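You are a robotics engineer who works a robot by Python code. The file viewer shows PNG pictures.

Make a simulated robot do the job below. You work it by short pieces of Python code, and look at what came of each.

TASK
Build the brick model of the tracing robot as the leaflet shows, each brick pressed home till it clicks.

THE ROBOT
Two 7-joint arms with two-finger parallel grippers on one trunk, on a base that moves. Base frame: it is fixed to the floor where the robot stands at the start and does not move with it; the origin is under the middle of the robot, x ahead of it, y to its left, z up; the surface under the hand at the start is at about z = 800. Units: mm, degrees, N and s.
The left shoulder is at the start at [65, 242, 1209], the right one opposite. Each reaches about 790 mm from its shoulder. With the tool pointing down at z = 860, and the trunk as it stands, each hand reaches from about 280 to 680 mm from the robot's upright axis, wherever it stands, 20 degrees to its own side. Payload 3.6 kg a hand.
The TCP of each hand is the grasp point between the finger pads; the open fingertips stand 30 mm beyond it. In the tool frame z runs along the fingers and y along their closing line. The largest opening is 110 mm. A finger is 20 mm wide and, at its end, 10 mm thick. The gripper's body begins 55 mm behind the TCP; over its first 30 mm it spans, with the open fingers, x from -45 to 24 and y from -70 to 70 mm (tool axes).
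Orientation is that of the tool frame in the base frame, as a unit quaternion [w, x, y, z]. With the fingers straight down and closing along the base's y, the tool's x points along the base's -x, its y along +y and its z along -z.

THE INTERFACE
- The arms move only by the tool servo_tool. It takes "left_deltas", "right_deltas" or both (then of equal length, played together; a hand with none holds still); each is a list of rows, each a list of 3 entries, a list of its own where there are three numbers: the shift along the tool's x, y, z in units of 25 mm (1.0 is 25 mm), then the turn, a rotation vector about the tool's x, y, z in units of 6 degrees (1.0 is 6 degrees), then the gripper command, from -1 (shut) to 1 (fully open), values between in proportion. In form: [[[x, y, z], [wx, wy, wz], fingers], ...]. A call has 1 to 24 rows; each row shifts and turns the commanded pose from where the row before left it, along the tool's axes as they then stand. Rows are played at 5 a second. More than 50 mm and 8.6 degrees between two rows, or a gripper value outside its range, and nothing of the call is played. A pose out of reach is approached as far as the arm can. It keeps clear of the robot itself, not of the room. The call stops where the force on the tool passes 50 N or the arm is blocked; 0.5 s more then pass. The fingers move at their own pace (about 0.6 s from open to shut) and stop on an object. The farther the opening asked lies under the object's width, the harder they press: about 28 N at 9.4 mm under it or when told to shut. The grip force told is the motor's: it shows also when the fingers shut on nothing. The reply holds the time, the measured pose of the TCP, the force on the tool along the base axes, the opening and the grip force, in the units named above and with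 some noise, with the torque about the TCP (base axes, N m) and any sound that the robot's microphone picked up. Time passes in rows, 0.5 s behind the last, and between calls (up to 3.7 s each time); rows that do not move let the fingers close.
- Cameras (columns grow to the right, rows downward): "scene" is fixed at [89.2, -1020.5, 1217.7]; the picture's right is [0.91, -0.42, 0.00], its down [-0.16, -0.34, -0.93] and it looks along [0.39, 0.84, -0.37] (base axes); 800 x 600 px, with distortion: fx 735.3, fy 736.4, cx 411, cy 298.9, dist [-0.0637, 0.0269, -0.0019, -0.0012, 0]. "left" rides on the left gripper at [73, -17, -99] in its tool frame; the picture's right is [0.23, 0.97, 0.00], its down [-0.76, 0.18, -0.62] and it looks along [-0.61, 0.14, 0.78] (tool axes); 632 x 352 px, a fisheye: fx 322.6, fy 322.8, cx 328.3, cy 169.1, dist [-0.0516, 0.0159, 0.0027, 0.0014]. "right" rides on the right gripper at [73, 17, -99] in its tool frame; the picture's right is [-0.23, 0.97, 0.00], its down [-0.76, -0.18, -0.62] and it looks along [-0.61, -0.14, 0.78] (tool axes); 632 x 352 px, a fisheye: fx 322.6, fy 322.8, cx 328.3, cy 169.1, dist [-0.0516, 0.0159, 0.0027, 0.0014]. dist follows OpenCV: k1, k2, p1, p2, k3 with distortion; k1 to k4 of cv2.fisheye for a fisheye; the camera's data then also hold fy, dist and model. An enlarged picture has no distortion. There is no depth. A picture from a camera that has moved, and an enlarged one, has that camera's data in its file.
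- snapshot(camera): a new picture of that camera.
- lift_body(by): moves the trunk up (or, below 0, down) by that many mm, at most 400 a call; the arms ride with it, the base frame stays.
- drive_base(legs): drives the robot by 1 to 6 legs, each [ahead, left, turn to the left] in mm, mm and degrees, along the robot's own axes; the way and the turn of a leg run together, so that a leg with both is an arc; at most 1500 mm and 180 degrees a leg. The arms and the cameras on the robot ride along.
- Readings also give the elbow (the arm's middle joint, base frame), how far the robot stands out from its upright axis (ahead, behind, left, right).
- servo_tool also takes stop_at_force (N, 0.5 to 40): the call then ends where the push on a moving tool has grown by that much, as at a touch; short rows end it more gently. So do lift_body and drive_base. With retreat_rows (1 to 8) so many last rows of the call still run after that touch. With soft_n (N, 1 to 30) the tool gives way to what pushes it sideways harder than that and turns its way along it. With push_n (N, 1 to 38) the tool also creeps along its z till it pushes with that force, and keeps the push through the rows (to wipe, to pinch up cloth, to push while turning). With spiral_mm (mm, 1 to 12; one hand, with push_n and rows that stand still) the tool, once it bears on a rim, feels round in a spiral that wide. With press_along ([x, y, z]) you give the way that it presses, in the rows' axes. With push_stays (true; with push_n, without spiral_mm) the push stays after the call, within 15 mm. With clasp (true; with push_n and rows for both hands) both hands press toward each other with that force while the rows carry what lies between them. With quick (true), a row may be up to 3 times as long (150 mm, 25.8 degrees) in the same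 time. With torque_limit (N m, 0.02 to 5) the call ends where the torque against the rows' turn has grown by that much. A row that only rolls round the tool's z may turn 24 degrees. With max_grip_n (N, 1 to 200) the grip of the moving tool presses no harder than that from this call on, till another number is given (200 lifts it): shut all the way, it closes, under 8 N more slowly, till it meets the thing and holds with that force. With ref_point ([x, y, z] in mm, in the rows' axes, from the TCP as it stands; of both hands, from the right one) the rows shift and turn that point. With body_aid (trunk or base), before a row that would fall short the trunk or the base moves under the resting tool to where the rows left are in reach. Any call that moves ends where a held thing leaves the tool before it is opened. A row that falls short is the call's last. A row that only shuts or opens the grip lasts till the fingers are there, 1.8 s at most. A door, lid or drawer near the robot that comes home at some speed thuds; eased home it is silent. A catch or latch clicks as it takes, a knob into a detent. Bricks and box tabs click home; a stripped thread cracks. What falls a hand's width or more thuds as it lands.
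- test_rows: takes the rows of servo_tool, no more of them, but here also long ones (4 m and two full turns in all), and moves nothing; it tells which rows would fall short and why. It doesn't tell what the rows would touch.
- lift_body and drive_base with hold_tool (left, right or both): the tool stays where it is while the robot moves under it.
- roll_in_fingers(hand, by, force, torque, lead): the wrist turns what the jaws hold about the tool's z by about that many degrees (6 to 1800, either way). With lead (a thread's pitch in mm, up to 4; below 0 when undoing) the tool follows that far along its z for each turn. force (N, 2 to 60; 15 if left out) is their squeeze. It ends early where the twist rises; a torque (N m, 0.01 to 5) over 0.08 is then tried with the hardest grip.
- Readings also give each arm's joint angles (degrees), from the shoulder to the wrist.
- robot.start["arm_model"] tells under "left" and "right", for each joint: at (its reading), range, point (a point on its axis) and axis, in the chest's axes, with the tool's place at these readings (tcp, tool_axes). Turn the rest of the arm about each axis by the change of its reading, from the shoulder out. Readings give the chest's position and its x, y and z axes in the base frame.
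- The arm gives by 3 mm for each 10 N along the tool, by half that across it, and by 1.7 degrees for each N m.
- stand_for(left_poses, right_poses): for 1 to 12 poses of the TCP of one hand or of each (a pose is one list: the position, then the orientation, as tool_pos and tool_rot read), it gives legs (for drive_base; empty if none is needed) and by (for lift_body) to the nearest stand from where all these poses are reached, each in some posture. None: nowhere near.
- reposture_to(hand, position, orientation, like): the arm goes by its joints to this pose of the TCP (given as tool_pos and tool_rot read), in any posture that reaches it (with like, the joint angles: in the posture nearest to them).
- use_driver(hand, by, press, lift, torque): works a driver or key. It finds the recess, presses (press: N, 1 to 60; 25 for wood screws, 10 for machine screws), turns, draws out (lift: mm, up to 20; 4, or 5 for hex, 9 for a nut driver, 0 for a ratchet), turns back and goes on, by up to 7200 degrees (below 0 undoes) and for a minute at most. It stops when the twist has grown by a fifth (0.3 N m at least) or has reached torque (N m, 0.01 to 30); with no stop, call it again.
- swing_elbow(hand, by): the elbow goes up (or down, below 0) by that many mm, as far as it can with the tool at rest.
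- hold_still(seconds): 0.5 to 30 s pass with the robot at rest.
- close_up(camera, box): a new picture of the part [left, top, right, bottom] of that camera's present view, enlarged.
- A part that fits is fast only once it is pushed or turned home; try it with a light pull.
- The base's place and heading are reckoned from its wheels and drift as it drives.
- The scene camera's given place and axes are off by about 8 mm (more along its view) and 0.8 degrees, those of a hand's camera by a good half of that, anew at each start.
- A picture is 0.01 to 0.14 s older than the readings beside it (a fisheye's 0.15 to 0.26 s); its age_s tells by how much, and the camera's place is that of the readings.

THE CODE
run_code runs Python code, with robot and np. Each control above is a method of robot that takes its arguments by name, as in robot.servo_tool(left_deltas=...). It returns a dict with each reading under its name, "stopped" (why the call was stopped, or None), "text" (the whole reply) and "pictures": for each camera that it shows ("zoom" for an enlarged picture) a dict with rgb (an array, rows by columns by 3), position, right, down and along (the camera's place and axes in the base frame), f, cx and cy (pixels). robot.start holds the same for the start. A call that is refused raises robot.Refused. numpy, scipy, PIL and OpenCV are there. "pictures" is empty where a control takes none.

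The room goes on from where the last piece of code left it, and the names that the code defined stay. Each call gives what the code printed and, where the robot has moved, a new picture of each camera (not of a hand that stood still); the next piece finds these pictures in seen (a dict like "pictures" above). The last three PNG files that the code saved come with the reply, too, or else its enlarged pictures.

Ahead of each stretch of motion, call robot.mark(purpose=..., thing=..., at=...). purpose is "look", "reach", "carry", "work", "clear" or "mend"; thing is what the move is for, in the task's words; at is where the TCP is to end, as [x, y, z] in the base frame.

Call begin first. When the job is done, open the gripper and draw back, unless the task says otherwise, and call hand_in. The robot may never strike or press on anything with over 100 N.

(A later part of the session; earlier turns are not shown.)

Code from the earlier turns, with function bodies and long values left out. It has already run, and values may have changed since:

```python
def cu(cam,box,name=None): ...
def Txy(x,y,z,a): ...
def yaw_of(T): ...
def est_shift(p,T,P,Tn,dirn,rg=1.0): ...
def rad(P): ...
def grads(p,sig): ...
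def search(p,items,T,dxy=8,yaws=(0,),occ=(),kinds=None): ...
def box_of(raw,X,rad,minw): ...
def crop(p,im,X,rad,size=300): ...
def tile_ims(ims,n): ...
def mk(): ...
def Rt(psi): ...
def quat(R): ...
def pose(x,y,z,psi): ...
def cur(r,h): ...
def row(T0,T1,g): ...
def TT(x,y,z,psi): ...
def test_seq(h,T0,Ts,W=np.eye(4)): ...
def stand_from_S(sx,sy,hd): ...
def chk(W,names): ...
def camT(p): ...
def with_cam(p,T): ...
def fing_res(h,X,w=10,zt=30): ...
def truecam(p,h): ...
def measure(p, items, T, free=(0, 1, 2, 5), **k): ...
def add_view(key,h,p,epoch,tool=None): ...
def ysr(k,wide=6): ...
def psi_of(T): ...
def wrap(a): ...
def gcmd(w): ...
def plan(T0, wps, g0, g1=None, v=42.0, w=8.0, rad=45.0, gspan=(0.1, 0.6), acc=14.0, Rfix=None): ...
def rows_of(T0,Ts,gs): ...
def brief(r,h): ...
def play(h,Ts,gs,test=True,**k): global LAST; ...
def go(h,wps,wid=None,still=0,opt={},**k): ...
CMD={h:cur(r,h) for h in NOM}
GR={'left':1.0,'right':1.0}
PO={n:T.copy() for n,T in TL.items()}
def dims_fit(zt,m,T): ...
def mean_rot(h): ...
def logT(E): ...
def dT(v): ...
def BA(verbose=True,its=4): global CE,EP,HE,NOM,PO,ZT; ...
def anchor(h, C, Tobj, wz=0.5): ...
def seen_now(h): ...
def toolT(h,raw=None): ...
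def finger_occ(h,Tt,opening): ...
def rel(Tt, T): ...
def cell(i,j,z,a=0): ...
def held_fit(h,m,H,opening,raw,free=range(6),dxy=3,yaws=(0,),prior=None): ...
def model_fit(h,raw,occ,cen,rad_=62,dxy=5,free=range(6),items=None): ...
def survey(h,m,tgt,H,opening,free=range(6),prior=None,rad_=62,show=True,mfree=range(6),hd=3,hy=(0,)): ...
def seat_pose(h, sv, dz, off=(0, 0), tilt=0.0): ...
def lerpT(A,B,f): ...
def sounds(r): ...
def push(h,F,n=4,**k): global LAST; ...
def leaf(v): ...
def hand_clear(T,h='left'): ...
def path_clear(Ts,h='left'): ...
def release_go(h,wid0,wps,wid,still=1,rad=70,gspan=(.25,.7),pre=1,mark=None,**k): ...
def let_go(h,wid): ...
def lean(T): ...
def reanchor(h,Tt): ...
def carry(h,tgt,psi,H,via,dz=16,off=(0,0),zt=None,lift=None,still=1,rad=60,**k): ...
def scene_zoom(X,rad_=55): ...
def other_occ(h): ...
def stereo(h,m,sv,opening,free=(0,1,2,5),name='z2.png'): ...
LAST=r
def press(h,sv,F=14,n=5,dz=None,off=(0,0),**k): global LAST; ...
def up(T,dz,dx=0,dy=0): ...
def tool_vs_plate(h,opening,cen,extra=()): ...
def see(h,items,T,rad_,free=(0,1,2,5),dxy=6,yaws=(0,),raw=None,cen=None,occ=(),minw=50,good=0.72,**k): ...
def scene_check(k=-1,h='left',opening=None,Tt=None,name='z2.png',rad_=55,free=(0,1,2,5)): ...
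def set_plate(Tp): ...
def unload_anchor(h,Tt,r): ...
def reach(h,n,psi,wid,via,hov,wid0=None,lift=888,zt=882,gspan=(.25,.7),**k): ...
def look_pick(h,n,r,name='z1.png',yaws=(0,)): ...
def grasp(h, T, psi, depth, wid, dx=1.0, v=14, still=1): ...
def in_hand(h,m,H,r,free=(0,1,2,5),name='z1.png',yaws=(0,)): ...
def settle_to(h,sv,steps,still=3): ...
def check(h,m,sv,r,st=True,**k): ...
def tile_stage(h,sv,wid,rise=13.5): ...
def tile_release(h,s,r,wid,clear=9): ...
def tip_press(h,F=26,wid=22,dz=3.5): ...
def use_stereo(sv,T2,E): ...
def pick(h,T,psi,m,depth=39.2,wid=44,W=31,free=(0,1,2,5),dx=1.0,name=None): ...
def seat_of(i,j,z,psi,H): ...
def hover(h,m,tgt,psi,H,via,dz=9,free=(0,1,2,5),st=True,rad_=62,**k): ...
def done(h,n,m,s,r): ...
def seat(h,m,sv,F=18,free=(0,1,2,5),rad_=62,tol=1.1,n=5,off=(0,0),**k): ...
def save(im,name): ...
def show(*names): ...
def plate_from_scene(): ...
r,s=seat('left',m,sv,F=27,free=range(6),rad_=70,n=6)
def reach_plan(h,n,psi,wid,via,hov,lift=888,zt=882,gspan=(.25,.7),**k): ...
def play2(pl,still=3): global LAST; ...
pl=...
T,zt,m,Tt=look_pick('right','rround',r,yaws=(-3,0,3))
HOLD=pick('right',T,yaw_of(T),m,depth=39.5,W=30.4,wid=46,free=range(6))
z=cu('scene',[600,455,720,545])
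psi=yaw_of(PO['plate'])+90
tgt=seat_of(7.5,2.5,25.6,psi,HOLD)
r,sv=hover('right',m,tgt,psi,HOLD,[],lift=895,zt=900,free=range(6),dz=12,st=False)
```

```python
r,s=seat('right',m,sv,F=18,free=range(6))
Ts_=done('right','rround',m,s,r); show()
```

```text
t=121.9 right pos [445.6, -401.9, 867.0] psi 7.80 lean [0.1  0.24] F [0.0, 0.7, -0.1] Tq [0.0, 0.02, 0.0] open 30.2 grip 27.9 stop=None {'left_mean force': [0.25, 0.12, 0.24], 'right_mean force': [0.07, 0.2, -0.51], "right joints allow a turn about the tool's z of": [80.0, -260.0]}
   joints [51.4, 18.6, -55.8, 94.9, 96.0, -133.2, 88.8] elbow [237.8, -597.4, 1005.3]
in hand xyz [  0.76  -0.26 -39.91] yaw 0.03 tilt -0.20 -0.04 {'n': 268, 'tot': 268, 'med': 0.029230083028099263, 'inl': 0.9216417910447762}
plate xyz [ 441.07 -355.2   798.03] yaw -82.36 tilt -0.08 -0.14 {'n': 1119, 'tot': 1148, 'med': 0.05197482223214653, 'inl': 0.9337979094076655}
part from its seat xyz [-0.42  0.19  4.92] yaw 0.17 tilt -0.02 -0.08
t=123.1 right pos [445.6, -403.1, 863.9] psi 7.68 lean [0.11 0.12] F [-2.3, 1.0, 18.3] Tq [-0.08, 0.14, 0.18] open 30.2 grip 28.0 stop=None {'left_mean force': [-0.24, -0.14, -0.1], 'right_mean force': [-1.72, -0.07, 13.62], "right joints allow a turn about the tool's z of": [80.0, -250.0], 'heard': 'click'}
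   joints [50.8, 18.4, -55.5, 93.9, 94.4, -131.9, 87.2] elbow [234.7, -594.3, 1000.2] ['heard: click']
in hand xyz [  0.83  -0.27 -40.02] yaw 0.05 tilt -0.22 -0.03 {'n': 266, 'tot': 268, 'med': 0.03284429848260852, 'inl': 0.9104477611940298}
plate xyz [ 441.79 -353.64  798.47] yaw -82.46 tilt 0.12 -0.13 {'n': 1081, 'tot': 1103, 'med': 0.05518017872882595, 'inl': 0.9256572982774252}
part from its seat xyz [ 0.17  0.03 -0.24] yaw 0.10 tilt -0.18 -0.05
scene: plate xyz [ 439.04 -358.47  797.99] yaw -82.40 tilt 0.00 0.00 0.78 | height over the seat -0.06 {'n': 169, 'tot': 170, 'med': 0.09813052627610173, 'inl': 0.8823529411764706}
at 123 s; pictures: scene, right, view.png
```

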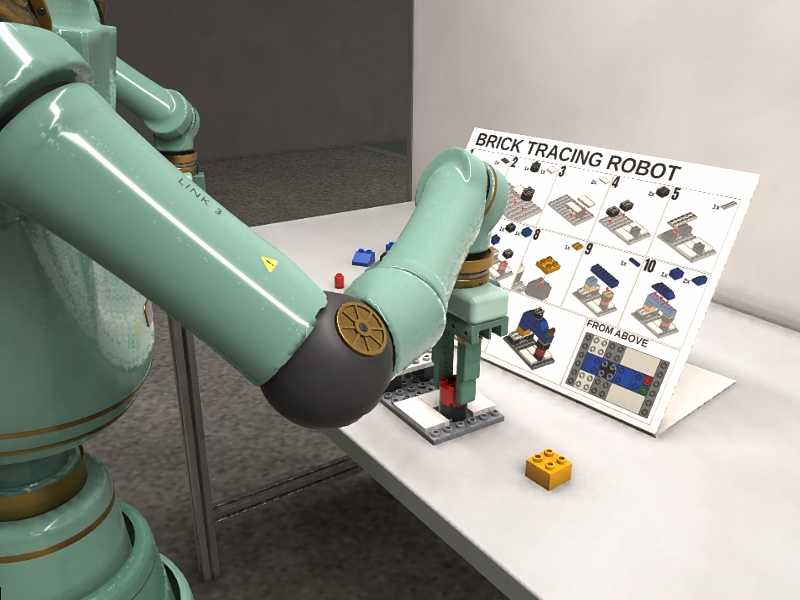

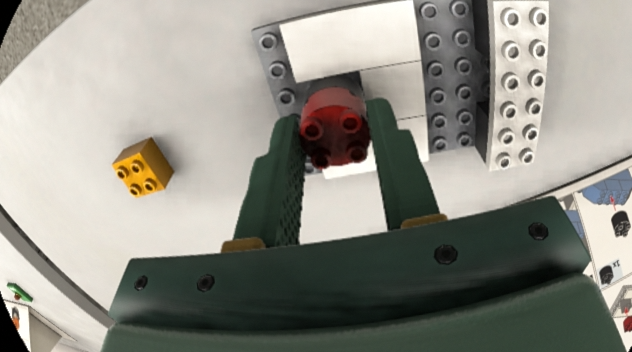

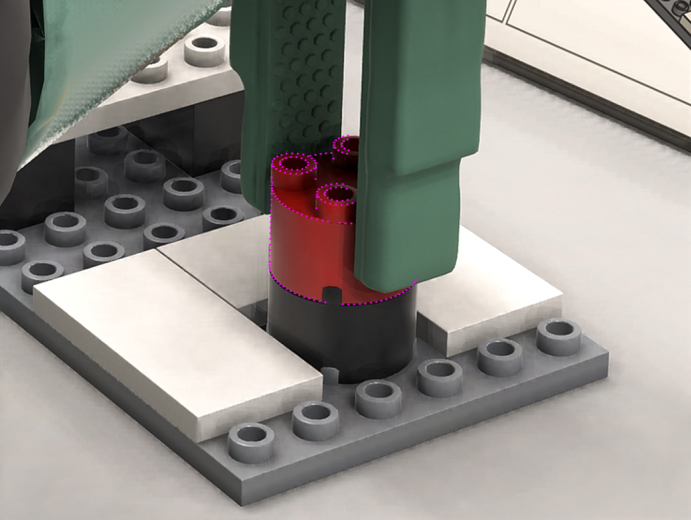

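```python
r=let_go('right',42); THING='orange 2x2 brick'
r=reach('right','orange',yaw_of(PO['orange']),54,[],68,lift=918,zt=905)
T,zt,m,Tt=look_pick('right','orange',r); show()
```

```text
t=124.2 right pos [447.1, -402.6, 862.7] psi 7.57 lean [0.11 0.12] F [0.3, -0.2, 0.7] Tq [0.01, 0.02, 0.0] open 42.5 grip 0.0 stop=None {'left_mean force': [0.26, 0.08, -0.14], 'right_mean force': [0.18, -0.14, -0.01], "right joints allow a turn about the tool's z of": [80.0, -260.0]}
   joints [50.9, 18.4, -55.6, 93.9, 94.4, -131.9, 87.3] elbow [234.7, -594.3, 1000.2]
rows 8 leaflet clearance 120
t=126.6 right pos [475.5, -541.9, 865.7] psi 11.93 lean [-0.14  0.22] F [0.0, 0.2, 0.4] Tq [0.0, 0.02, -0.01] open 54.2 grip 0.0 stop=None {'left_mean force': [0.18, -0.37, 0.42], 'right_mean force': [0.26, 0.11, -0.07], "right joints allow a turn about the tool's z of": [110.0, -230.0]}
   joints [48.4, 28.1, -41.3, 87.0, 92.9, -129.6, 60.2] elbow [208.6, -644.9, 1010.2]
orange xyz [ 480.64 -537.09  797.79] yaw 12.23 tilt 0.00 0.00 {'n': 324, 'tot': 326, 'med': 0.032361580123891905, 'inl': 0.9386503067484663} 
 from hand xyz [  3.23   2.98 -68.04] yaw 0.27 tilt -0.27 -0.07 tool [ 478.422 -540.692  865.834] cmd [ 478.422 -539.666  864.983]
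at 127 s; pictures: scene, right, view.png
```

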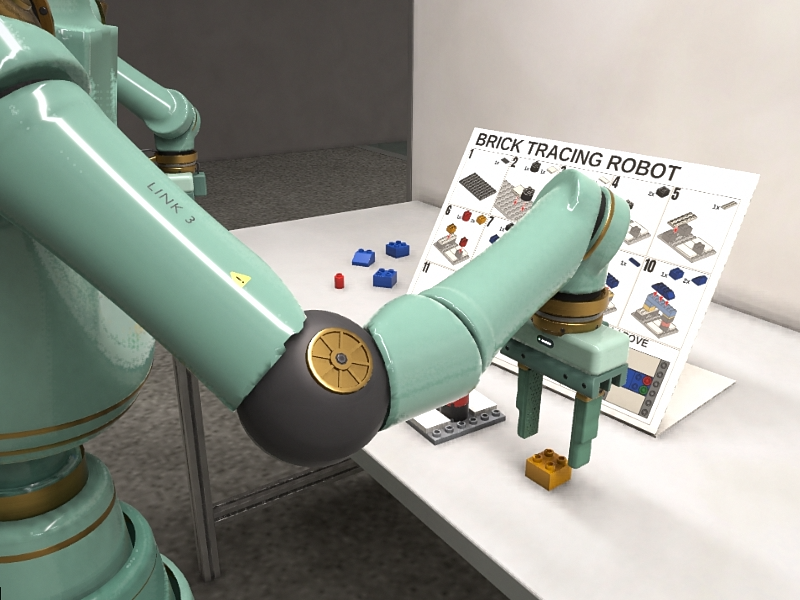

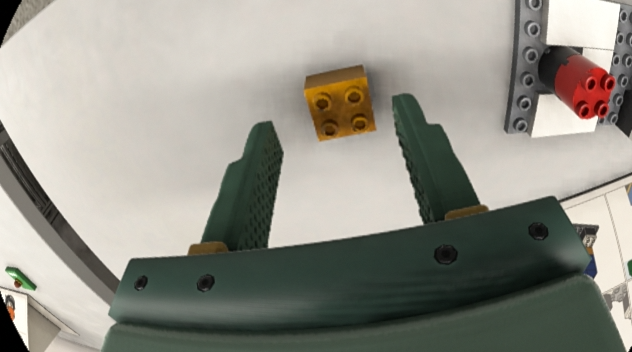

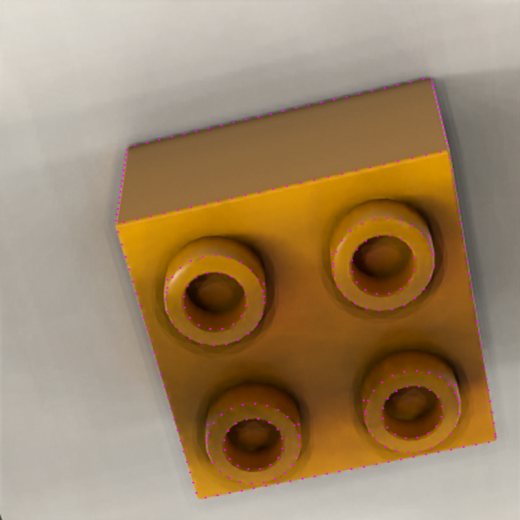

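```python
HOLD=pick('right',T,yaw_of(T),m,depth=39.5,wid=46)
psi=yaw_of(PO['plate'])+90; tgt=seat_of(1.5,2.5,32.0,psi,HOLD)
r,sv=hover('right',m,tgt,psi,HOLD,[],lift=912,zt=912,dz=11,st=False); show()
```

```text
t=128.9 right pos [477.2, -538.6, 835.9] psi 12.40 lean [ 0.13 -0.1 ] F [0.6, -1.0, 1.0] Tq [0.02, 0.01, -0.01] open 30.2 grip 27.6 stop=None {'left_mean force': [0.25, -0.06, 0.27], 'right_mean force': [-0.09, 0.02, 0.29], "right joints allow a turn about the tool's z of": [120.0, -220.0]}
   joints [46.1, 26.4, -41.3, 83.7, 86.1, -123.6, 54.4] elbow [204.5, -636.5, 998.9]
in hand xyz [  1.07  -0.18 -38.32] yaw 0.62 tilt 0.00 0.00 {'n': 281, 'tot': 285, 'med': 0.06978124474554596, 'inl': 0.9157894736842105}
rows 11 leaflet clearance 109
t=131.8 right pos [432.5, -307.0, 876.4] psi 7.57 lean [-0.11 -0.12] F [-0.3, 0.0, -0.6] Tq [0.0, 0.0, 0.0] open 30.2 grip 27.9 stop=None {'left_mean force': [0.13, -0.19, 0.32], 'right_mean force': [-0.12, 0.02, -0.41], "right joints allow a turn about the tool's z of": [70.0, -270.0]}
   joints [54.4, 7.1, -62.9, 91.4, 95.8, -134.3, 100.1] elbow [265.6, -535.2, 1008.8]
in hand xyz [  1.16  -0.17 -38.41] yaw 0.52 tilt 0.00 0.00 {'n': 284, 'tot': 284, 'med': 0.044044952489466715, 'inl': 0.9119718309859155}
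plate xyz [ 442.78 -355.21  797.57] yaw -82.36 tilt 0.01 -0.13 {'n': 1489, 'tot': 1579, 'med': 0.06373206117281033, 'inl': 0.8625712476250792}
part from its seat xyz [-1.63  1.51  7.81] yaw 0.64 tilt -0.13 0.01
at 132 s; pictures: scene, right, view.png
```

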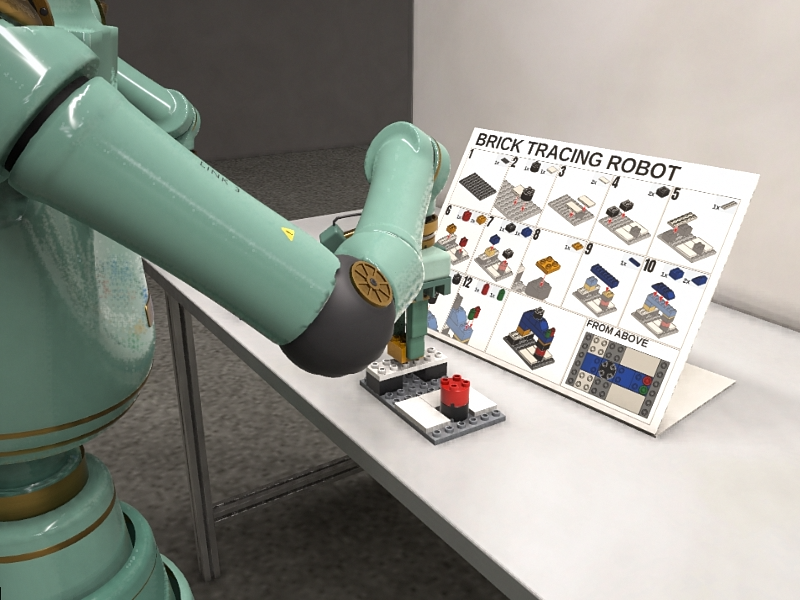

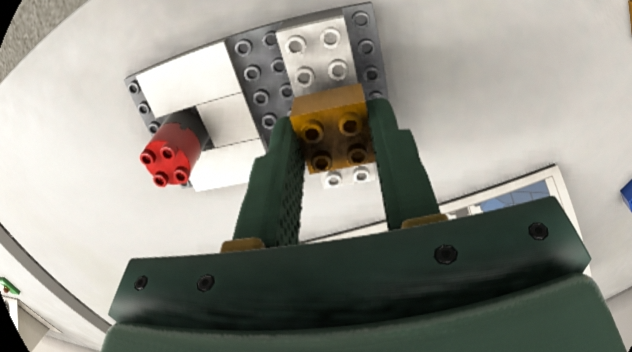

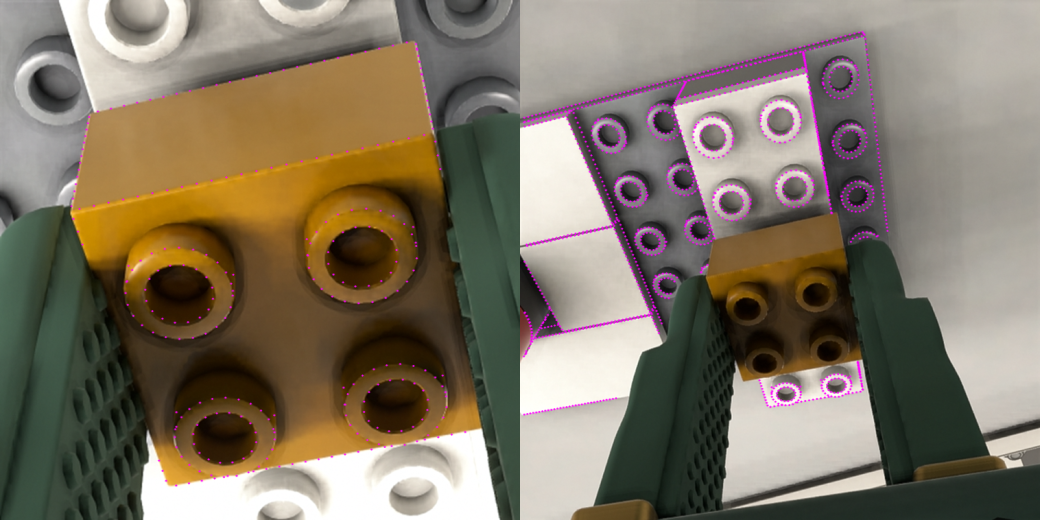

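```python
r,s=seat('right',m,sv,F=18)
Ts_=done('right','orange',m,s,r); show()
```

```text
t=132.9 right pos [434.0, -308.3, 875.2] psi 7.22 lean [-0.12  0.11] F [-0.3, -0.6, 0.8] Tq [-0.01, 0.03, 0.0] open 30.2 grip 27.7 stop=None {'left_mean force': [0.29, 0.23, 0.11], 'right_mean force': [0.08, -0.45, 0.13], "right joints allow a turn about the tool's z of": [70.0, -270.0]}
   joints [54.3, 7.1, -62.8, 91.2, 95.6, -134.1, 100.1] elbow [267.3, -536.3, 1007.3]
in hand xyz [  1.18  -0.18 -38.44] yaw 0.51 tilt 0.00 0.00 {'n': 284, 'tot': 284, 'med': 0.040033398357865194, 'inl': 0.9119718309859155}
plate xyz [ 442.53 -354.81  797.8 ] yaw -82.39 tilt 0.07 -0.12 {'n': 1438, 'tot': 1535, 'med': 0.06391670618575415, 'inl': 0.8677524429967427}
part from its seat xyz [-0.66  0.1   6.97] yaw 0.15 tilt -0.12 0.04
t=134.1 right pos [435.0, -309.3, 868.7] psi 7.22 lean [-0.11 -0.01] F [-2.7, -3.1, 16.7] Tq [-0.1, 0.09, 0.0] open 30.2 grip 27.9 stop=None {'left_mean force': [0.08, 0.07, 0.19], 'right_mean force': [-2.15, -2.33, 13.55], "right joints allow a turn about the tool's z of": [70.0, -270.0], 'heard': 'click'}
   joints [53.5, 6.7, -62.6, 90.0, 93.5, -132.7, 98.1] elbow [261.1, -532.7, 1004.3] ['heard: click']
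in hand xyz [  1.18  -0.19 -38.45] yaw 0.48 tilt 0.00 0.00 {'n': 284, 'tot': 284, 'med': 0.03981633756765163, 'inl': 0.9225352112676056}
plate xyz [ 441.33 -355.46  797.5 ] yaw -82.26 tilt 0.09 -0.11 {'n': 1417, 'tot': 1527, 'med': 0.06529216550862144, 'inl': 0.8526522593320236}
part from its seat xyz [ 0.13  0.1  -0.01] yaw 0.01 tilt -0.20 0.02
scene: plate xyz [ 440.69 -357.93  797.42] yaw -82.36 tilt 0.00 0.00 0.88 | height over the seat 0.00 {'n': 186, 'tot': 189, 'med': 0.11505068847888206, 'inl': 0.8571428571428571}
at 134 s; pictures: scene, right, view.png
```

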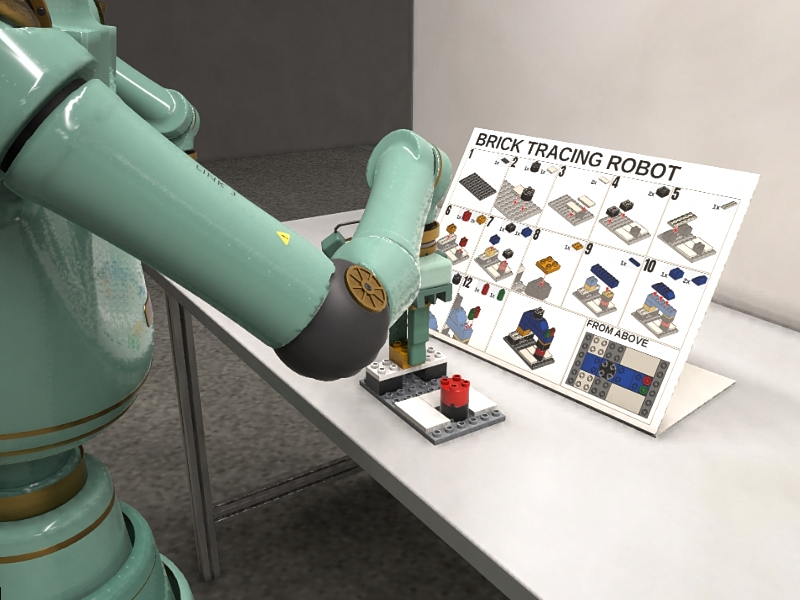

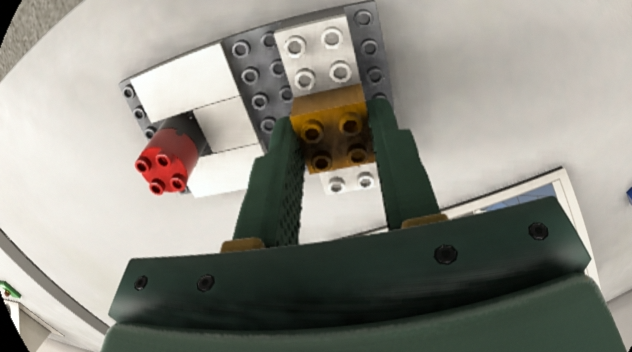

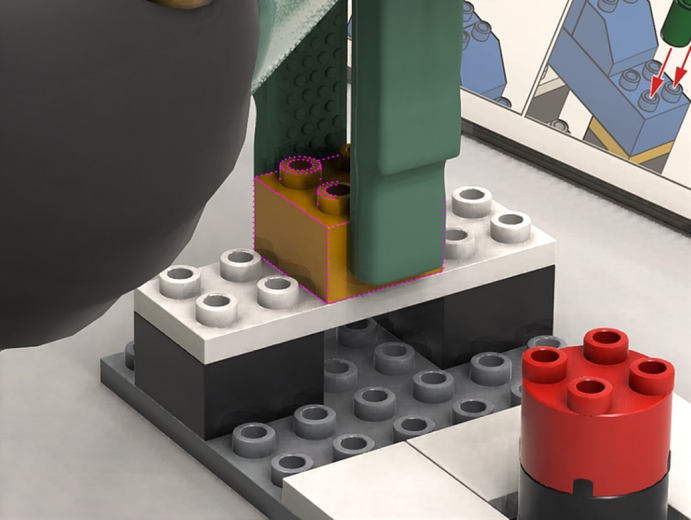

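```python
r=let_go('right',42); x,y,z=CMD['right'][:3,3]; psi=psi_of(CMD['right'])
robot.mark(purpose='clear',thing='right hand out of the way',at=[325,-765,1085])
r=go('right',[(x,y,945,psi),(410,-500,1020,0),(325,-765,1085,-9)],wid=70,rad=70,gspan=(.3,.8))
T,zt,m,Tt=look_pick('left','k1',r); plate_from_scene(); show()
```

```text
t=135.7 right pos [435.5, -308.3, 868.5] psi 7.22 lean [-0.11 -0.01] F [-1.0, -1.3, 0.0] Tq [0.01, -0.02, 0.01] open 41.6 grip 0.0 stop=None {'left_mean force': [-0.14, 0.14, 0.12], 'right_mean force': [-0.3, 0.24, 0.59], "right joints allow a turn about the tool's z of": [70.0, -270.0]}
   joints [53.7, 6.9, -62.7, 90.2, 93.7, -132.7, 98.3] elbow [262.7, -531.6, 1003.1]
t=139.6 right pos [323.2, -765.1, 1087.2] psi -9.29 lean [ 0.23 -0.02] F [0.6, 0.5, 0.0] Tq [-0.01, -0.03, -0.01] open 70.3 grip 0.1 stop=None {"right joints allow a turn about the tool's z of": [100.0, -260.0]}
   joints [68.0, 81.9, -45.1, 105.4, 140.8, -135.2, 72.4] elbow [47.2, -797.3, 1196.9]
k1 xyz [273.91 261.66 797.35] yaw -8.70 tilt 0.00 0.00 {'n': 357, 'tot': 358, 'med': 0.03215050624389567, 'inl': 0.8994413407821229} 
 from hand xyz [  2.99   1.55 -67.6 ] yaw -0.23 tilt -0.22 0.18 tool [271.007 260.742 864.969] cmd [271.973 260.73  864.983]
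scene: plate xyz [ 442.4  -357.83  797.48] yaw -82.37 tilt 0.00 0.00 0.92
at 140 s; pictures: scene, right, view.png
```

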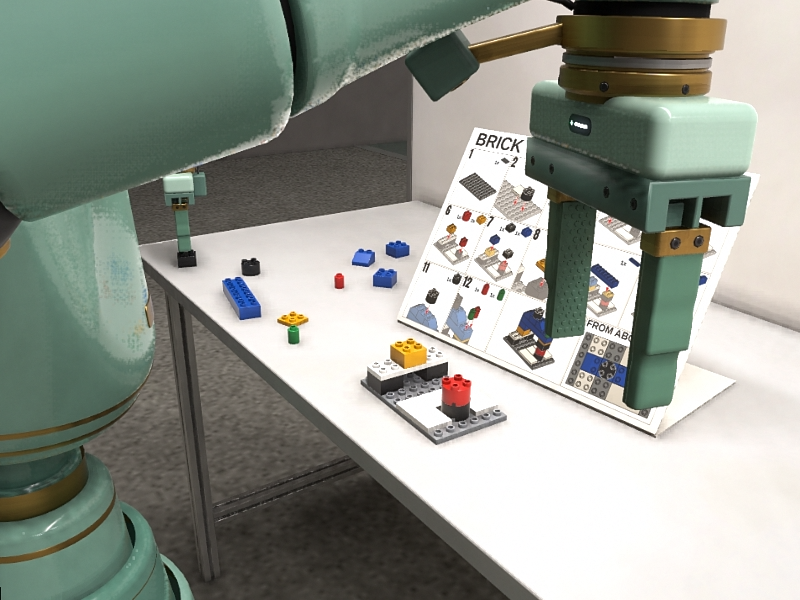

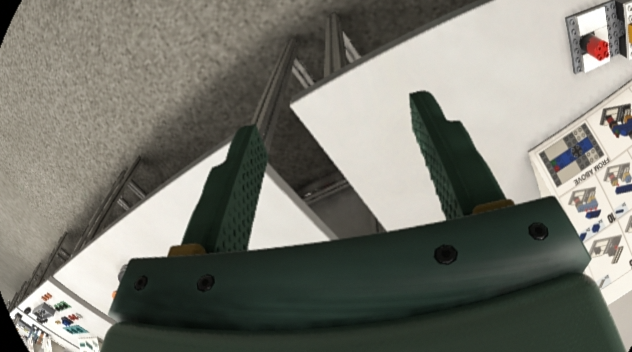

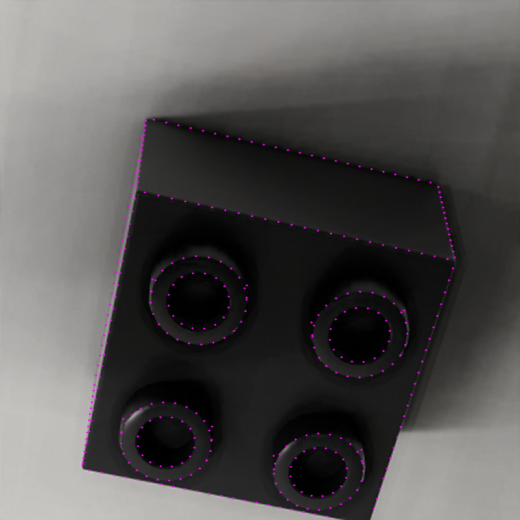

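```python
THING='third black 2x2 brick'
HOLD=pick('left',T,yaw_of(T),m,depth=39.2,wid=44)
psi=yaw_of(PO['plate'])+90; tgt=seat_of(7.5,2.5,44.8,psi,HOLD)
r,sv=hover('left',m,tgt,psi,HOLD,[(400,20,905,0),(432,-250,918,6)],lift=890,zt=918,dz=9); show()
```

```text
t=141.9 left pos [273.0, 261.2, 837.9] psi -8.72 lean [0.25 0.21] F [-0.6, 0.2, 0.4] Tq [-0.01, 0.0, -0.02] open 30.5 grip 28.3 stop=None {'left_mean force': [0.32, -0.05, 0.56], 'right_mean force': [0.03, 0.08, 0.14], "left joints allow a turn about the tool's z of": [190.0, -140.0]}
   joints [76.9, 111.7, -115.5, 117.0, 89.1, -55.5, 24.9] elbow [69.7, 300.5, 1229.1]
in hand xyz [  0.83   0.12 -39.54] yaw 0.12 tilt 0.00 0.00 {'n': 287, 'tot': 291, 'med': 0.03492016738262917, 'inl': 0.9312714776632303}
rows 21 leaflet clearance 102
t=146.8 left pos [448.5, -404.4, 891.3] psi 7.80 lean [0.34 0.02] F [-0.2, -1.4, -0.3] Tq [-0.02, -0.02, -0.02] open 30.5 grip 28.3 stop=None {'left_mean force': [-0.14, -0.11, -0.24], 'right_mean force': [0.37, -0.19, 0.05], "left joints allow a turn about the tool's z of": [290.0, -70.0]}
   joints [83.4, -7.7, -95.9, 65.3, 108.3, -96.4, 121.0] elbow [391.7, -122.3, 1136.3]
in hand xyz [  0.9    0.13 -39.68] yaw 0.26 tilt 0.00 0.00 {'n': 289, 'tot': 291, 'med': 0.04413567079106879, 'inl': 0.9381443298969072}
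plate xyz [ 442.97 -355.07  797.14] yaw -82.22 tilt 0.03 -0.21 {'n': 1719, 'tot': 1781, 'med': 0.0698902251798722, 'inl': 0.8562605277933745}
part from its seat xyz [-0.28 -2.61  9.46] yaw 0.35 tilt -0.14 -0.26
scene: plate xyz [ 442.17 -358.28  797.73] yaw -82.40 tilt 0.00 0.00 {'n': 2100, 'tot': 2138, 'med': 0.07692948703293173, 'inl': 0.8713751169317119}
stereo: part from its seat xyz [-0.21 -2.6   9.35] yaw 0.39 tilt -0.14 -0.26 {'n': 479, 'tot': 492, 'med': 0.05788844388399242, 'inl': 0.9247967479674797}
at 147 s; pictures: scene, left, view.png
```

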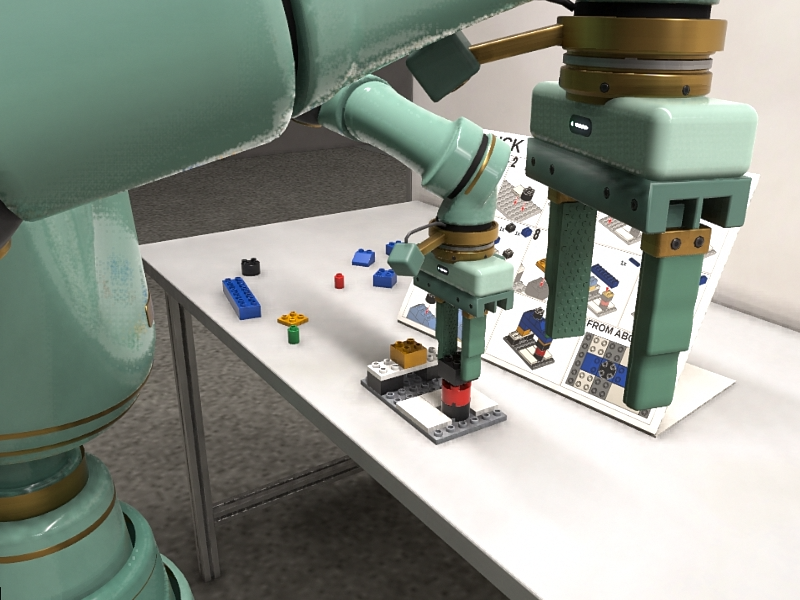

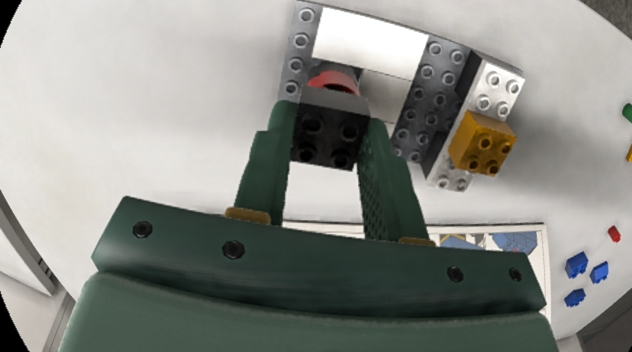

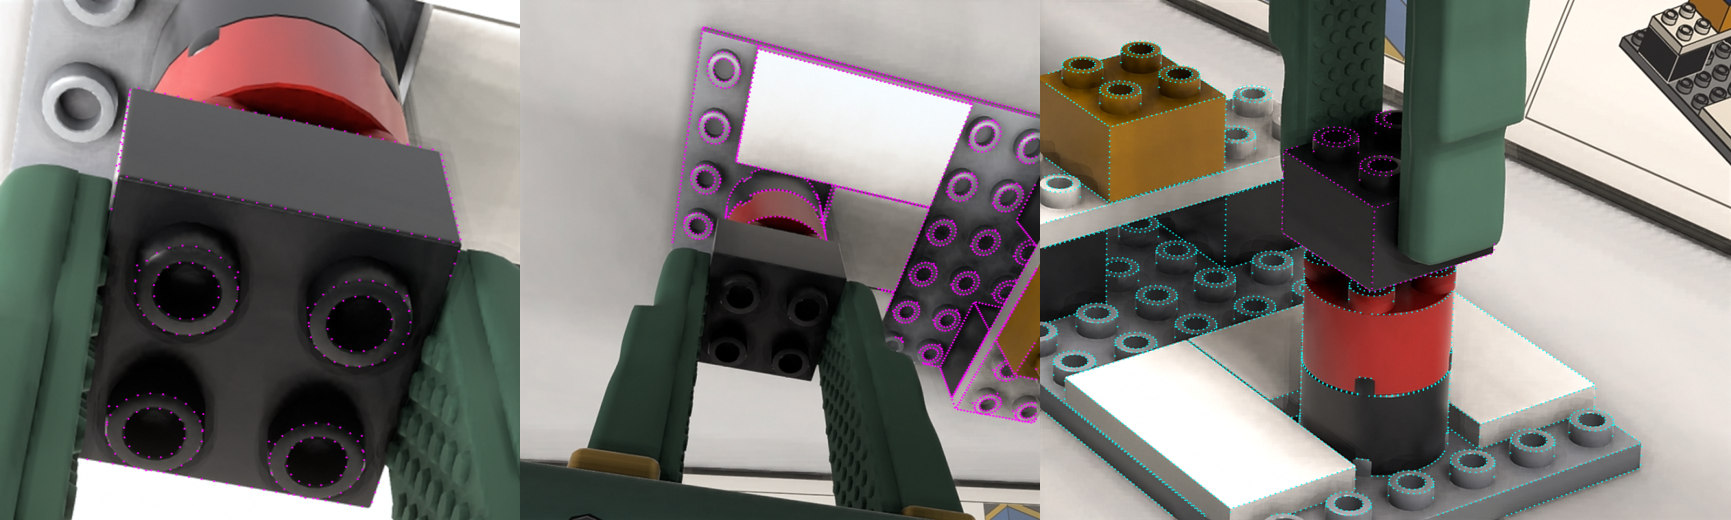

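```python
def ok(r,s,tol=.45): 
    assert r.get('heard')=='click' and abs(s['E'][2,3])<tol,'not home'
r,s=seat('left',m,sv,F=18); ok(r,s)
Ts_=done('left','k1',m,s,r)
r=let_go('left',42); THING='blue 2x2 brick'
r=reach('left','bl1',yaw_of(PO['bl1']),54,[(425,-110,925,22)],67,lift=938,zt=895)
T,zt,m,Tt=look_pick('left','bl1',r); plate_from_scene(); show()
```

```text
t=147.9 left pos [450.4, -400.7, 888.5] psi 7.34 lean [0.34 0.02] F [-0.1, -0.2, 0.0] Tq [0.0, 0.02, -0.02] open 30.5 grip 27.9 stop=None {'left_mean force': [-0.02, 0.14, -0.16], 'right_mean force': [-0.48, 0.04, 0.17], "left joints allow a turn about the tool's z of": [290.0, -80.0]}
   joints [83.0, -7.0, -96.0, 65.9, 107.9, -96.1, 120.3] elbow [390.9, -121.8, 1130.9]
in hand xyz [  0.94   0.15 -39.75] yaw 0.18 tilt 0.00 0.00 {'n': 289, 'tot': 291, 'med': 0.034296402519318335, 'inl': 0.9278350515463918}
plate xyz [ 442.59 -355.12  797.59] yaw -82.24 tilt -0.08 -0.19 {'n': 1670, 'tot': 1739, 'med': 0.06698955224832313, 'inl': 0.8562392179413456}
part from its seat xyz [0.68 1.82 5.38] yaw -0.19 tilt -0.09 -0.26
t=148.8 left pos [449.4, -403.2, 887.5] psi 7.22 lean [0.23 0.01] F [0.7, 0.0, -0.7] Tq [0.03, 0.0, 0.02] open 30.5 grip 27.9 stop=None {'left_mean force': [0.18, 0.02, 0.33], 'right_mean force': [-0.13, -0.01, -0.15], "left joints allow a turn about the tool's z of": [290.0, -70.0]}
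   joints [83.0, -7.2, -96.0, 65.7, 107.9, -96.1, 120.3] elbow [392.3, -120.8, 1132.8]
in hand xyz [  0.95   0.16 -39.77] yaw 0.17 tilt 0.00 0.00 {'n': 289, 'tot': 291, 'med': 0.032710956211394804, 'inl': 0.9140893470790378}
plate xyz [ 441.92 -354.65  796.34] yaw -82.25 tilt 0.07 -0.24 {'n': 1699, 'tot': 1760, 'med': 0.06775599083709789, 'inl': 0.8664772727272727}
part from its seat xyz [0.39 0.38 5.92] yaw -0.20 tilt -0.11 -0.29
t=150.0 left pos [450.3, -402.2, 881.7] psi 7.80 lean [0.11 0.01] F [1.6, 1.4, 18.4] Tq [0.09, -0.04, -0.02] open 30.5 grip 28.3 stop=None {'left_mean force': [1.78, 0.75, 13.61], 'right_mean force': [-0.34, 0.17, -0.13], "left joints allow a turn about the tool's z of": [290.0, -70.0], 'heard': 'click'}
   joints [82.3, -7.7, -96.2, 64.5, 107.1, -95.6, 120.1] elbow [391.0, -124.7, 1126.9] ['heard: click']
in hand xyz [  1.01   0.17 -39.82] yaw 0.15 tilt 0.00 0.00 {'n': 290, 'tot': 291, 'med': 0.03893076090428689, 'inl': 0.9312714776632303}
plate xyz [ 443.92 -355.8   797.08] yaw -82.24 tilt -0.06 -0.13 {'n': 1735, 'tot': 1802, 'med': 0.07051998577067317, 'inl': 0.8546059933407325}
part from its seat xyz [-0.03  0.07 -0.09] yaw 0.14 tilt -0.24 -0.23
scene: plate xyz [ 442.48 -358.03  797.78] yaw -82.28 tilt 0.00 0.00 0.87 | height over the seat -0.09 {'n': 196, 'tot': 206, 'med': 0.07309413615207686, 'inl': 0.8932038834951457}
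t=151.6 left pos [450.3, -402.7, 881.7] psi 7.80 lean [0.11 0.12] F [-0.5, -0.5, -0.1] Tq [-0.01, 0.0, 0.03] open 42.4 grip 0.1 stop=None {'left_mean force': [0.29, -0.23, 0.34], 'right_mean force': [-0.12, 0.25, -0.16], "left joints allow a turn about the tool's z of": [290.0, -70.0]}
   joints [82.4, -7.6, -96.2, 64.7, 107.2, -95.6, 120.2] elbow [388.6, -123.6, 1128.1]
rows 16 leaflet clearance 28
t=155.5 left pos [552.4, 28.6, 862.5] psi 49.44 lean [0.22 0.35] F [-0.5, -0.2, 0.3] Tq [-0.02, -0.01, 0.0] open 53.6 grip 0.1 stop=None {'left_mean force': [0.07, 0.12, -0.09], 'right_mean force': [0.15, -0.26, -0.11], "left joints allow a turn about the tool's z of": [290.0, -50.0]}
   joints [80.8, 55.3, -95.1, 88.3, 105.5, -84.3, 117.8] elbow [336.7, 199.4, 1148.1]
bl1 xyz [550.98  27.52 795.98] yaw 49.09 tilt 0.00 0.00 {'n': 360, 'tot': 362, 'med': 0.03968340407691374, 'inl': 0.914364640883978} 
 from hand xyz [  0.51   0.27 -66.38] yaw -0.15 tilt -0.31 0.14 tool [550.968  27.333 862.365] cmd [552.5    25.973 863.983]
scene: plate xyz [ 442.78 -357.94  797.48] yaw -82.22 tilt 0.00 0.00 0.9
at 156 s; pictures: scene, left, view.png
```

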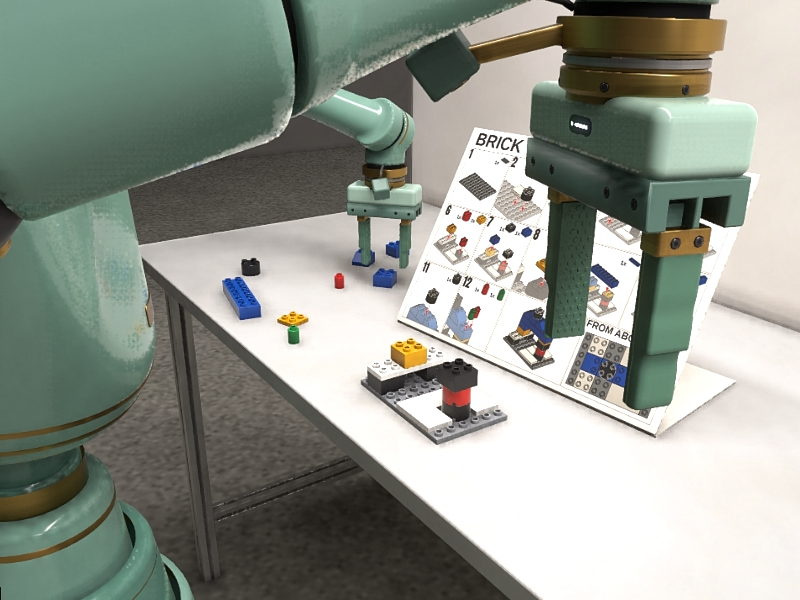

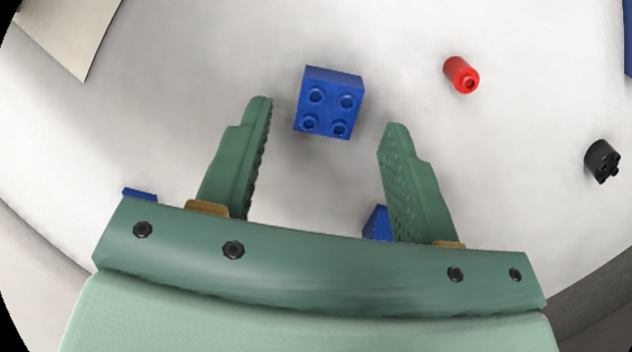

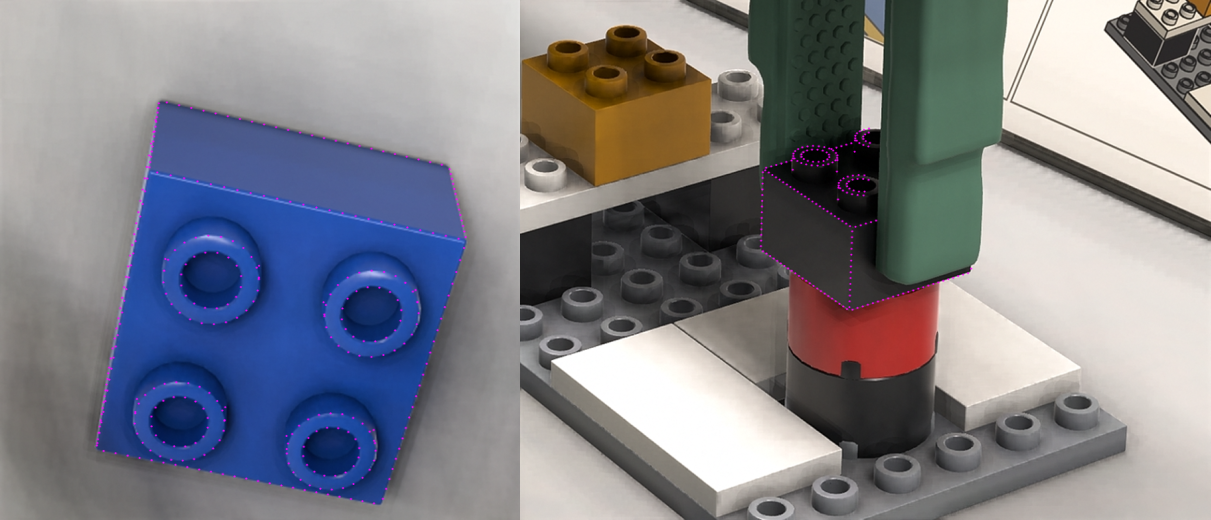

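```python
def seat(h,m,sv,F=18,free=(0,1,2,5),rad_=62,tol=1.1,n=5,off=(0,0),**k):
    z0=sv['E'][2,3]; e=sv['E'][:2,3]; off=np.array(off,float); e=e-off; end=off+np.sign(e)*np.minimum(np.abs(e)*.18,.4)
    r=settle_to(h,sv,[((z0+5.9)/2,tuple(e*.25+end)),(5.9,tuple(end))]); s=check(h,m,sv,r,st=False,free=free,rad_=rad_,**k)
    if np.linalg.norm(s['E'][:2,3])>tol+.15:
        r=settle_to(h,s,[(max(5.0,min(s['E'][2,3],5.5)),tuple(s['E'][:2,3]*.3))]); s=check(h,m,s,r,st=False,free=free,rad_=rad_,**k)
    assert np.abs(s['E'][:2,3]).max()<tol+.1 and (abs(yaw_of(s['E']))<1.2 or len(free)==3)
    r=press(h,s,F,n,off=tuple(s['E'][:2,3]*.45)); s=check(h,m,s,r,st=False,free=free,rad_=rad_,**k); set_plate(s['Tp']); return r,s
c=hand_clear(TT(T[0,3],T[1,3],835,yaw_of(T))); print('clear',c); assert c>25
HOLD=pick('left',T,yaw_of(T),m,depth=39.8,wid=44)
psi=yaw_of(PO['plate'])+90; tgt=seat_of(1.5,2.5,51.2,psi,HOLD)
r,sv=hover('left',m,tgt,psi,HOLD,[(410,-40,912,28)],lift=895,zt=920,dz=9); show()
```

```text
clear 52.30734044716726
t=157.2 left pos [551.7, 26.6, 836.6] psi 48.67 lean [0.01 0.26] F [1.1, 0.4, -0.3] Tq [0.01, -0.03, -0.01] open 30.5 grip 27.9 stop=None {'left_mean force': [-0.12, 0.11, 0.26], 'right_mean force': [-0.38, 0.01, -0.11], "left joints allow a turn about the tool's z of": [290.0, -60.0]}
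   joints [77.8, 53.7, -95.2, 85.9, 102.9, -81.1, 115.9] elbow [341.9, 193.6, 1136.5]
in hand xyz [  2.53   0.16 -39.71] yaw 0.16 tilt 0.00 0.00 {'n': 281, 'tot': 282, 'med': 0.03387581494303772, 'inl': 0.9609929078014184}
rows 14 leaflet clearance 51
t=160.7 left pos [433.1, -309.5, 898.7] psi 7.57 lean [0.21 0.24] F [0.6, 0.4, 0.1] Tq [-0.02, 0.0, -0.04] open 30.5 grip 28.0 stop=None {'left_mean force': [0.12, -0.2, -0.21], 'right_mean force': [0.08, 0.17, 0.14], "left joints allow a turn about the tool's z of": [310.0, -70.0]}
   joints [85.3, 11.3, -97.7, 91.9, 107.1, -96.3, 128.6] elbow [414.6, -22.7, 1139.0]
in hand xyz [  2.43   0.15 -39.65] yaw 0.13 tilt 0.00 0.00 {'n': 284, 'tot': 285, 'med': 0.0368598780371477, 'inl': 0.9508771929824561}
plate xyz [ 442.72 -355.36  797.85] yaw -82.25 tilt 0.15 -0.01 {'n': 1547, 'tot': 1672, 'med': 0.07143801648219188, 'inl': 0.8271531100478469}
part from its seat xyz [-1.02 -1.17 10.23] yaw -0.11 tilt 0.14 -0.35
scene: plate xyz [ 442.84 -357.84  797.38] yaw -82.19 tilt 0.00 0.00 {'n': 1637, 'tot': 1675, 'med': 0.07570623639581751, 'inl': 0.8805970149253731}
stereo: part from its seat xyz [-1.03 -1.19 10.29] yaw -0.13 tilt 0.14 -0.35 {'n': 471, 'tot': 473, 'med': 0.05744315764355585, 'inl': 0.9577167019027484}
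at 161 s; pictures: scene, left, view.png
```

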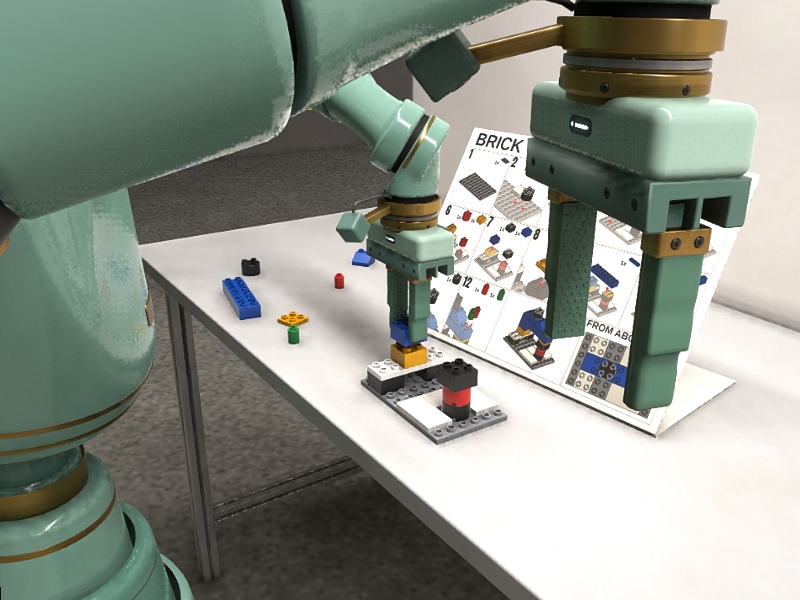

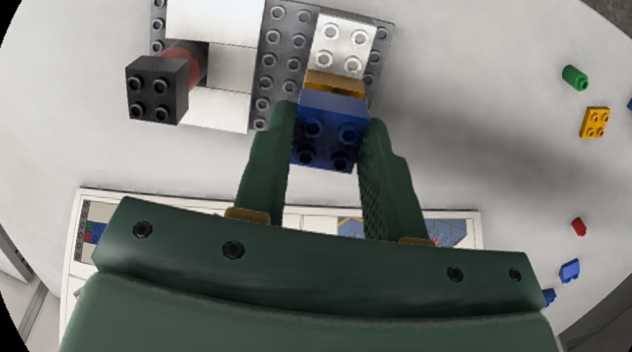

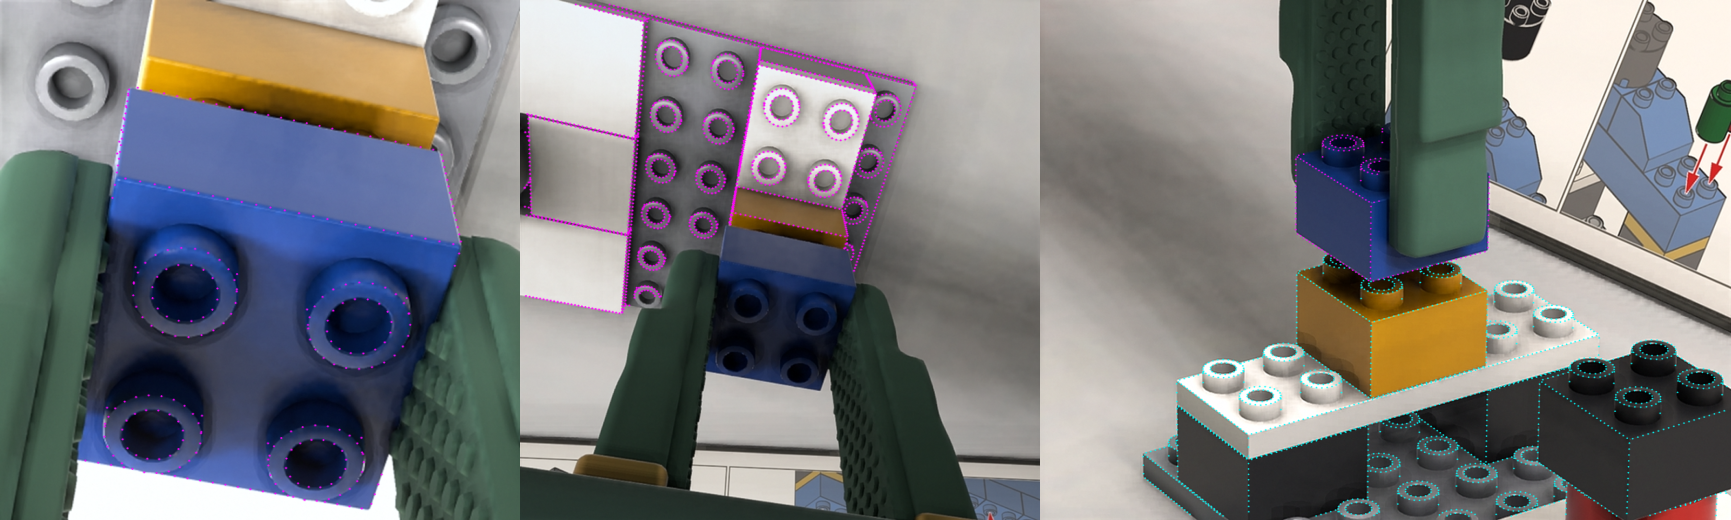

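```python
r,s=seat('left',m,sv,F=18); ok(r,s)
Ts_=done('left','bl1',m,s,r)
r=let_go('left',42); THING='orange 2x2 plate'
r=reach('left','oplate',yaw_of(PO['oplate']),48,[],60,lift=945,zt=905)
T,zt,m,Tt=look_pick('left','oplate',r); plate_from_scene(); show()
```

```text
t=161.8 left pos [436.1, -307.8, 894.7] psi 7.57 lean [0.21 0.24] F [0.0, 0.2, -0.2] Tq [-0.03, 0.01, 0.01] open 30.5 grip 27.7 stop=None {'left_mean force': [-0.05, 0.04, 0.09], 'right_mean force': [0.26, 0.02, 0.11], "left joints allow a turn about the tool's z of": [310.0, -70.0]}
   joints [84.8, 11.5, -97.8, 91.7, 106.6, -96.0, 128.1] elbow [414.5, -25.0, 1140.6]
in hand xyz [  2.28   0.08 -39.42] yaw 0.28 tilt 0.00 0.00 {'n': 283, 'tot': 285, 'med': 0.03935829970089744, 'inl': 0.9333333333333333}
plate xyz [ 443.43 -355.87  797.39] yaw -82.14 tilt 0.11 -0.08 {'n': 1582, 'tot': 1685, 'med': 0.07047008937843155, 'inl': 0.826112759643917}
part from its seat xyz [0.14 0.62 6.58] yaw 0.03 tilt 0.12 -0.34
t=163.1 left pos [434.8, -307.8, 888.7] psi 7.57 lean [0.1  0.24] F [-0.8, 3.6, 19.7] Tq [0.17, 0.15, 0.06] open 30.5 grip 28.1 stop=None {'left_mean force': [-0.78, 2.42, 14.47], 'right_mean force': [-0.01, 0.04, -0.15], "left joints allow a turn about the tool's z of": [300.0, -50.0], 'heard': 'click'}
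   joints [84.0, 11.2, -98.0, 90.8, 105.8, -95.5, 127.5] elbow [415.2, -21.5, 1135.6] ['heard: click']
in hand xyz [  2.46   0.16 -39.66] yaw 0.10 tilt 0.00 0.00 {'n': 282, 'tot': 285, 'med': 0.037259714873088975, 'inl': 0.9333333333333333}
plate xyz [ 443.59 -355.44  797.83] yaw -82.18 tilt 0.13 -0.03 {'n': 1615, 'tot': 1734, 'med': 0.07191137639492548, 'inl': 0.8212226066897347}
part from its seat xyz [ 0.03  0.09 -0.27] yaw -0.16 tilt 0.16 -0.25
scene: plate xyz [ 442.65 -357.38  797.36] yaw -82.17 tilt 0.00 0.00 0.87 | height over the seat 0.02 {'n': 189, 'tot': 193, 'med': 0.08747530029530097, 'inl': 0.927461139896373}
t=164.1 left pos [436.4, -308.3, 887.3] psi 7.57 lean [0.1  0.24] F [-0.2, 0.0, -0.5] Tq [-0.01, -0.03, 0.03] open 42.6 grip 0.1 stop=None {'left_mean force': [0.43, -0.02, 0.66], 'right_mean force': [-0.39, 0.05, -0.12], "left joints allow a turn about the tool's z of": [300.0, -50.0]}
   joints [84.1, 11.2, -98.1, 90.8, 105.8, -95.4, 127.5] elbow [415.2, -21.5, 1135.6]
rows 11 leaflet clearance 106
t=167.0 left pos [366.4, -65.3, 858.3] psi 26.49 lean [-0.05  0.22] F [-0.2, 0.3, 0.2] Tq [-0.01, 0.01, -0.02] open 47.6 grip 0.2 stop=None {'left_mean force': [0.03, -0.1, 0.06], 'right_mean force': [0.04, -0.1, -0.05], "left joints allow a turn about the tool's z of": [310.0, -30.0]}
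   joints [78.8, 57.2, -105.2, 129.8, 87.6, -87.8, 139.6] elbow [325.7, 208.7, 1139.9]
oplate xyz [366.71 -64.12 798.78] yaw 26.59 tilt 0.00 0.00 {'n': 329, 'tot': 329, 'med': 0.04113940169156173, 'inl': 0.9422492401215805} 
 from hand xyz [  2.43  -0.92 -59.97] yaw 0.19 tilt -0.18 0.03 tool [364.282 -64.259 858.759] cmd [366.636 -66.437 856.983]
scene: plate xyz [ 443.25 -357.81  797.48] yaw -82.24 tilt 0.00 0.00 0.9
at 167 s; pictures: scene, left, view.png
```

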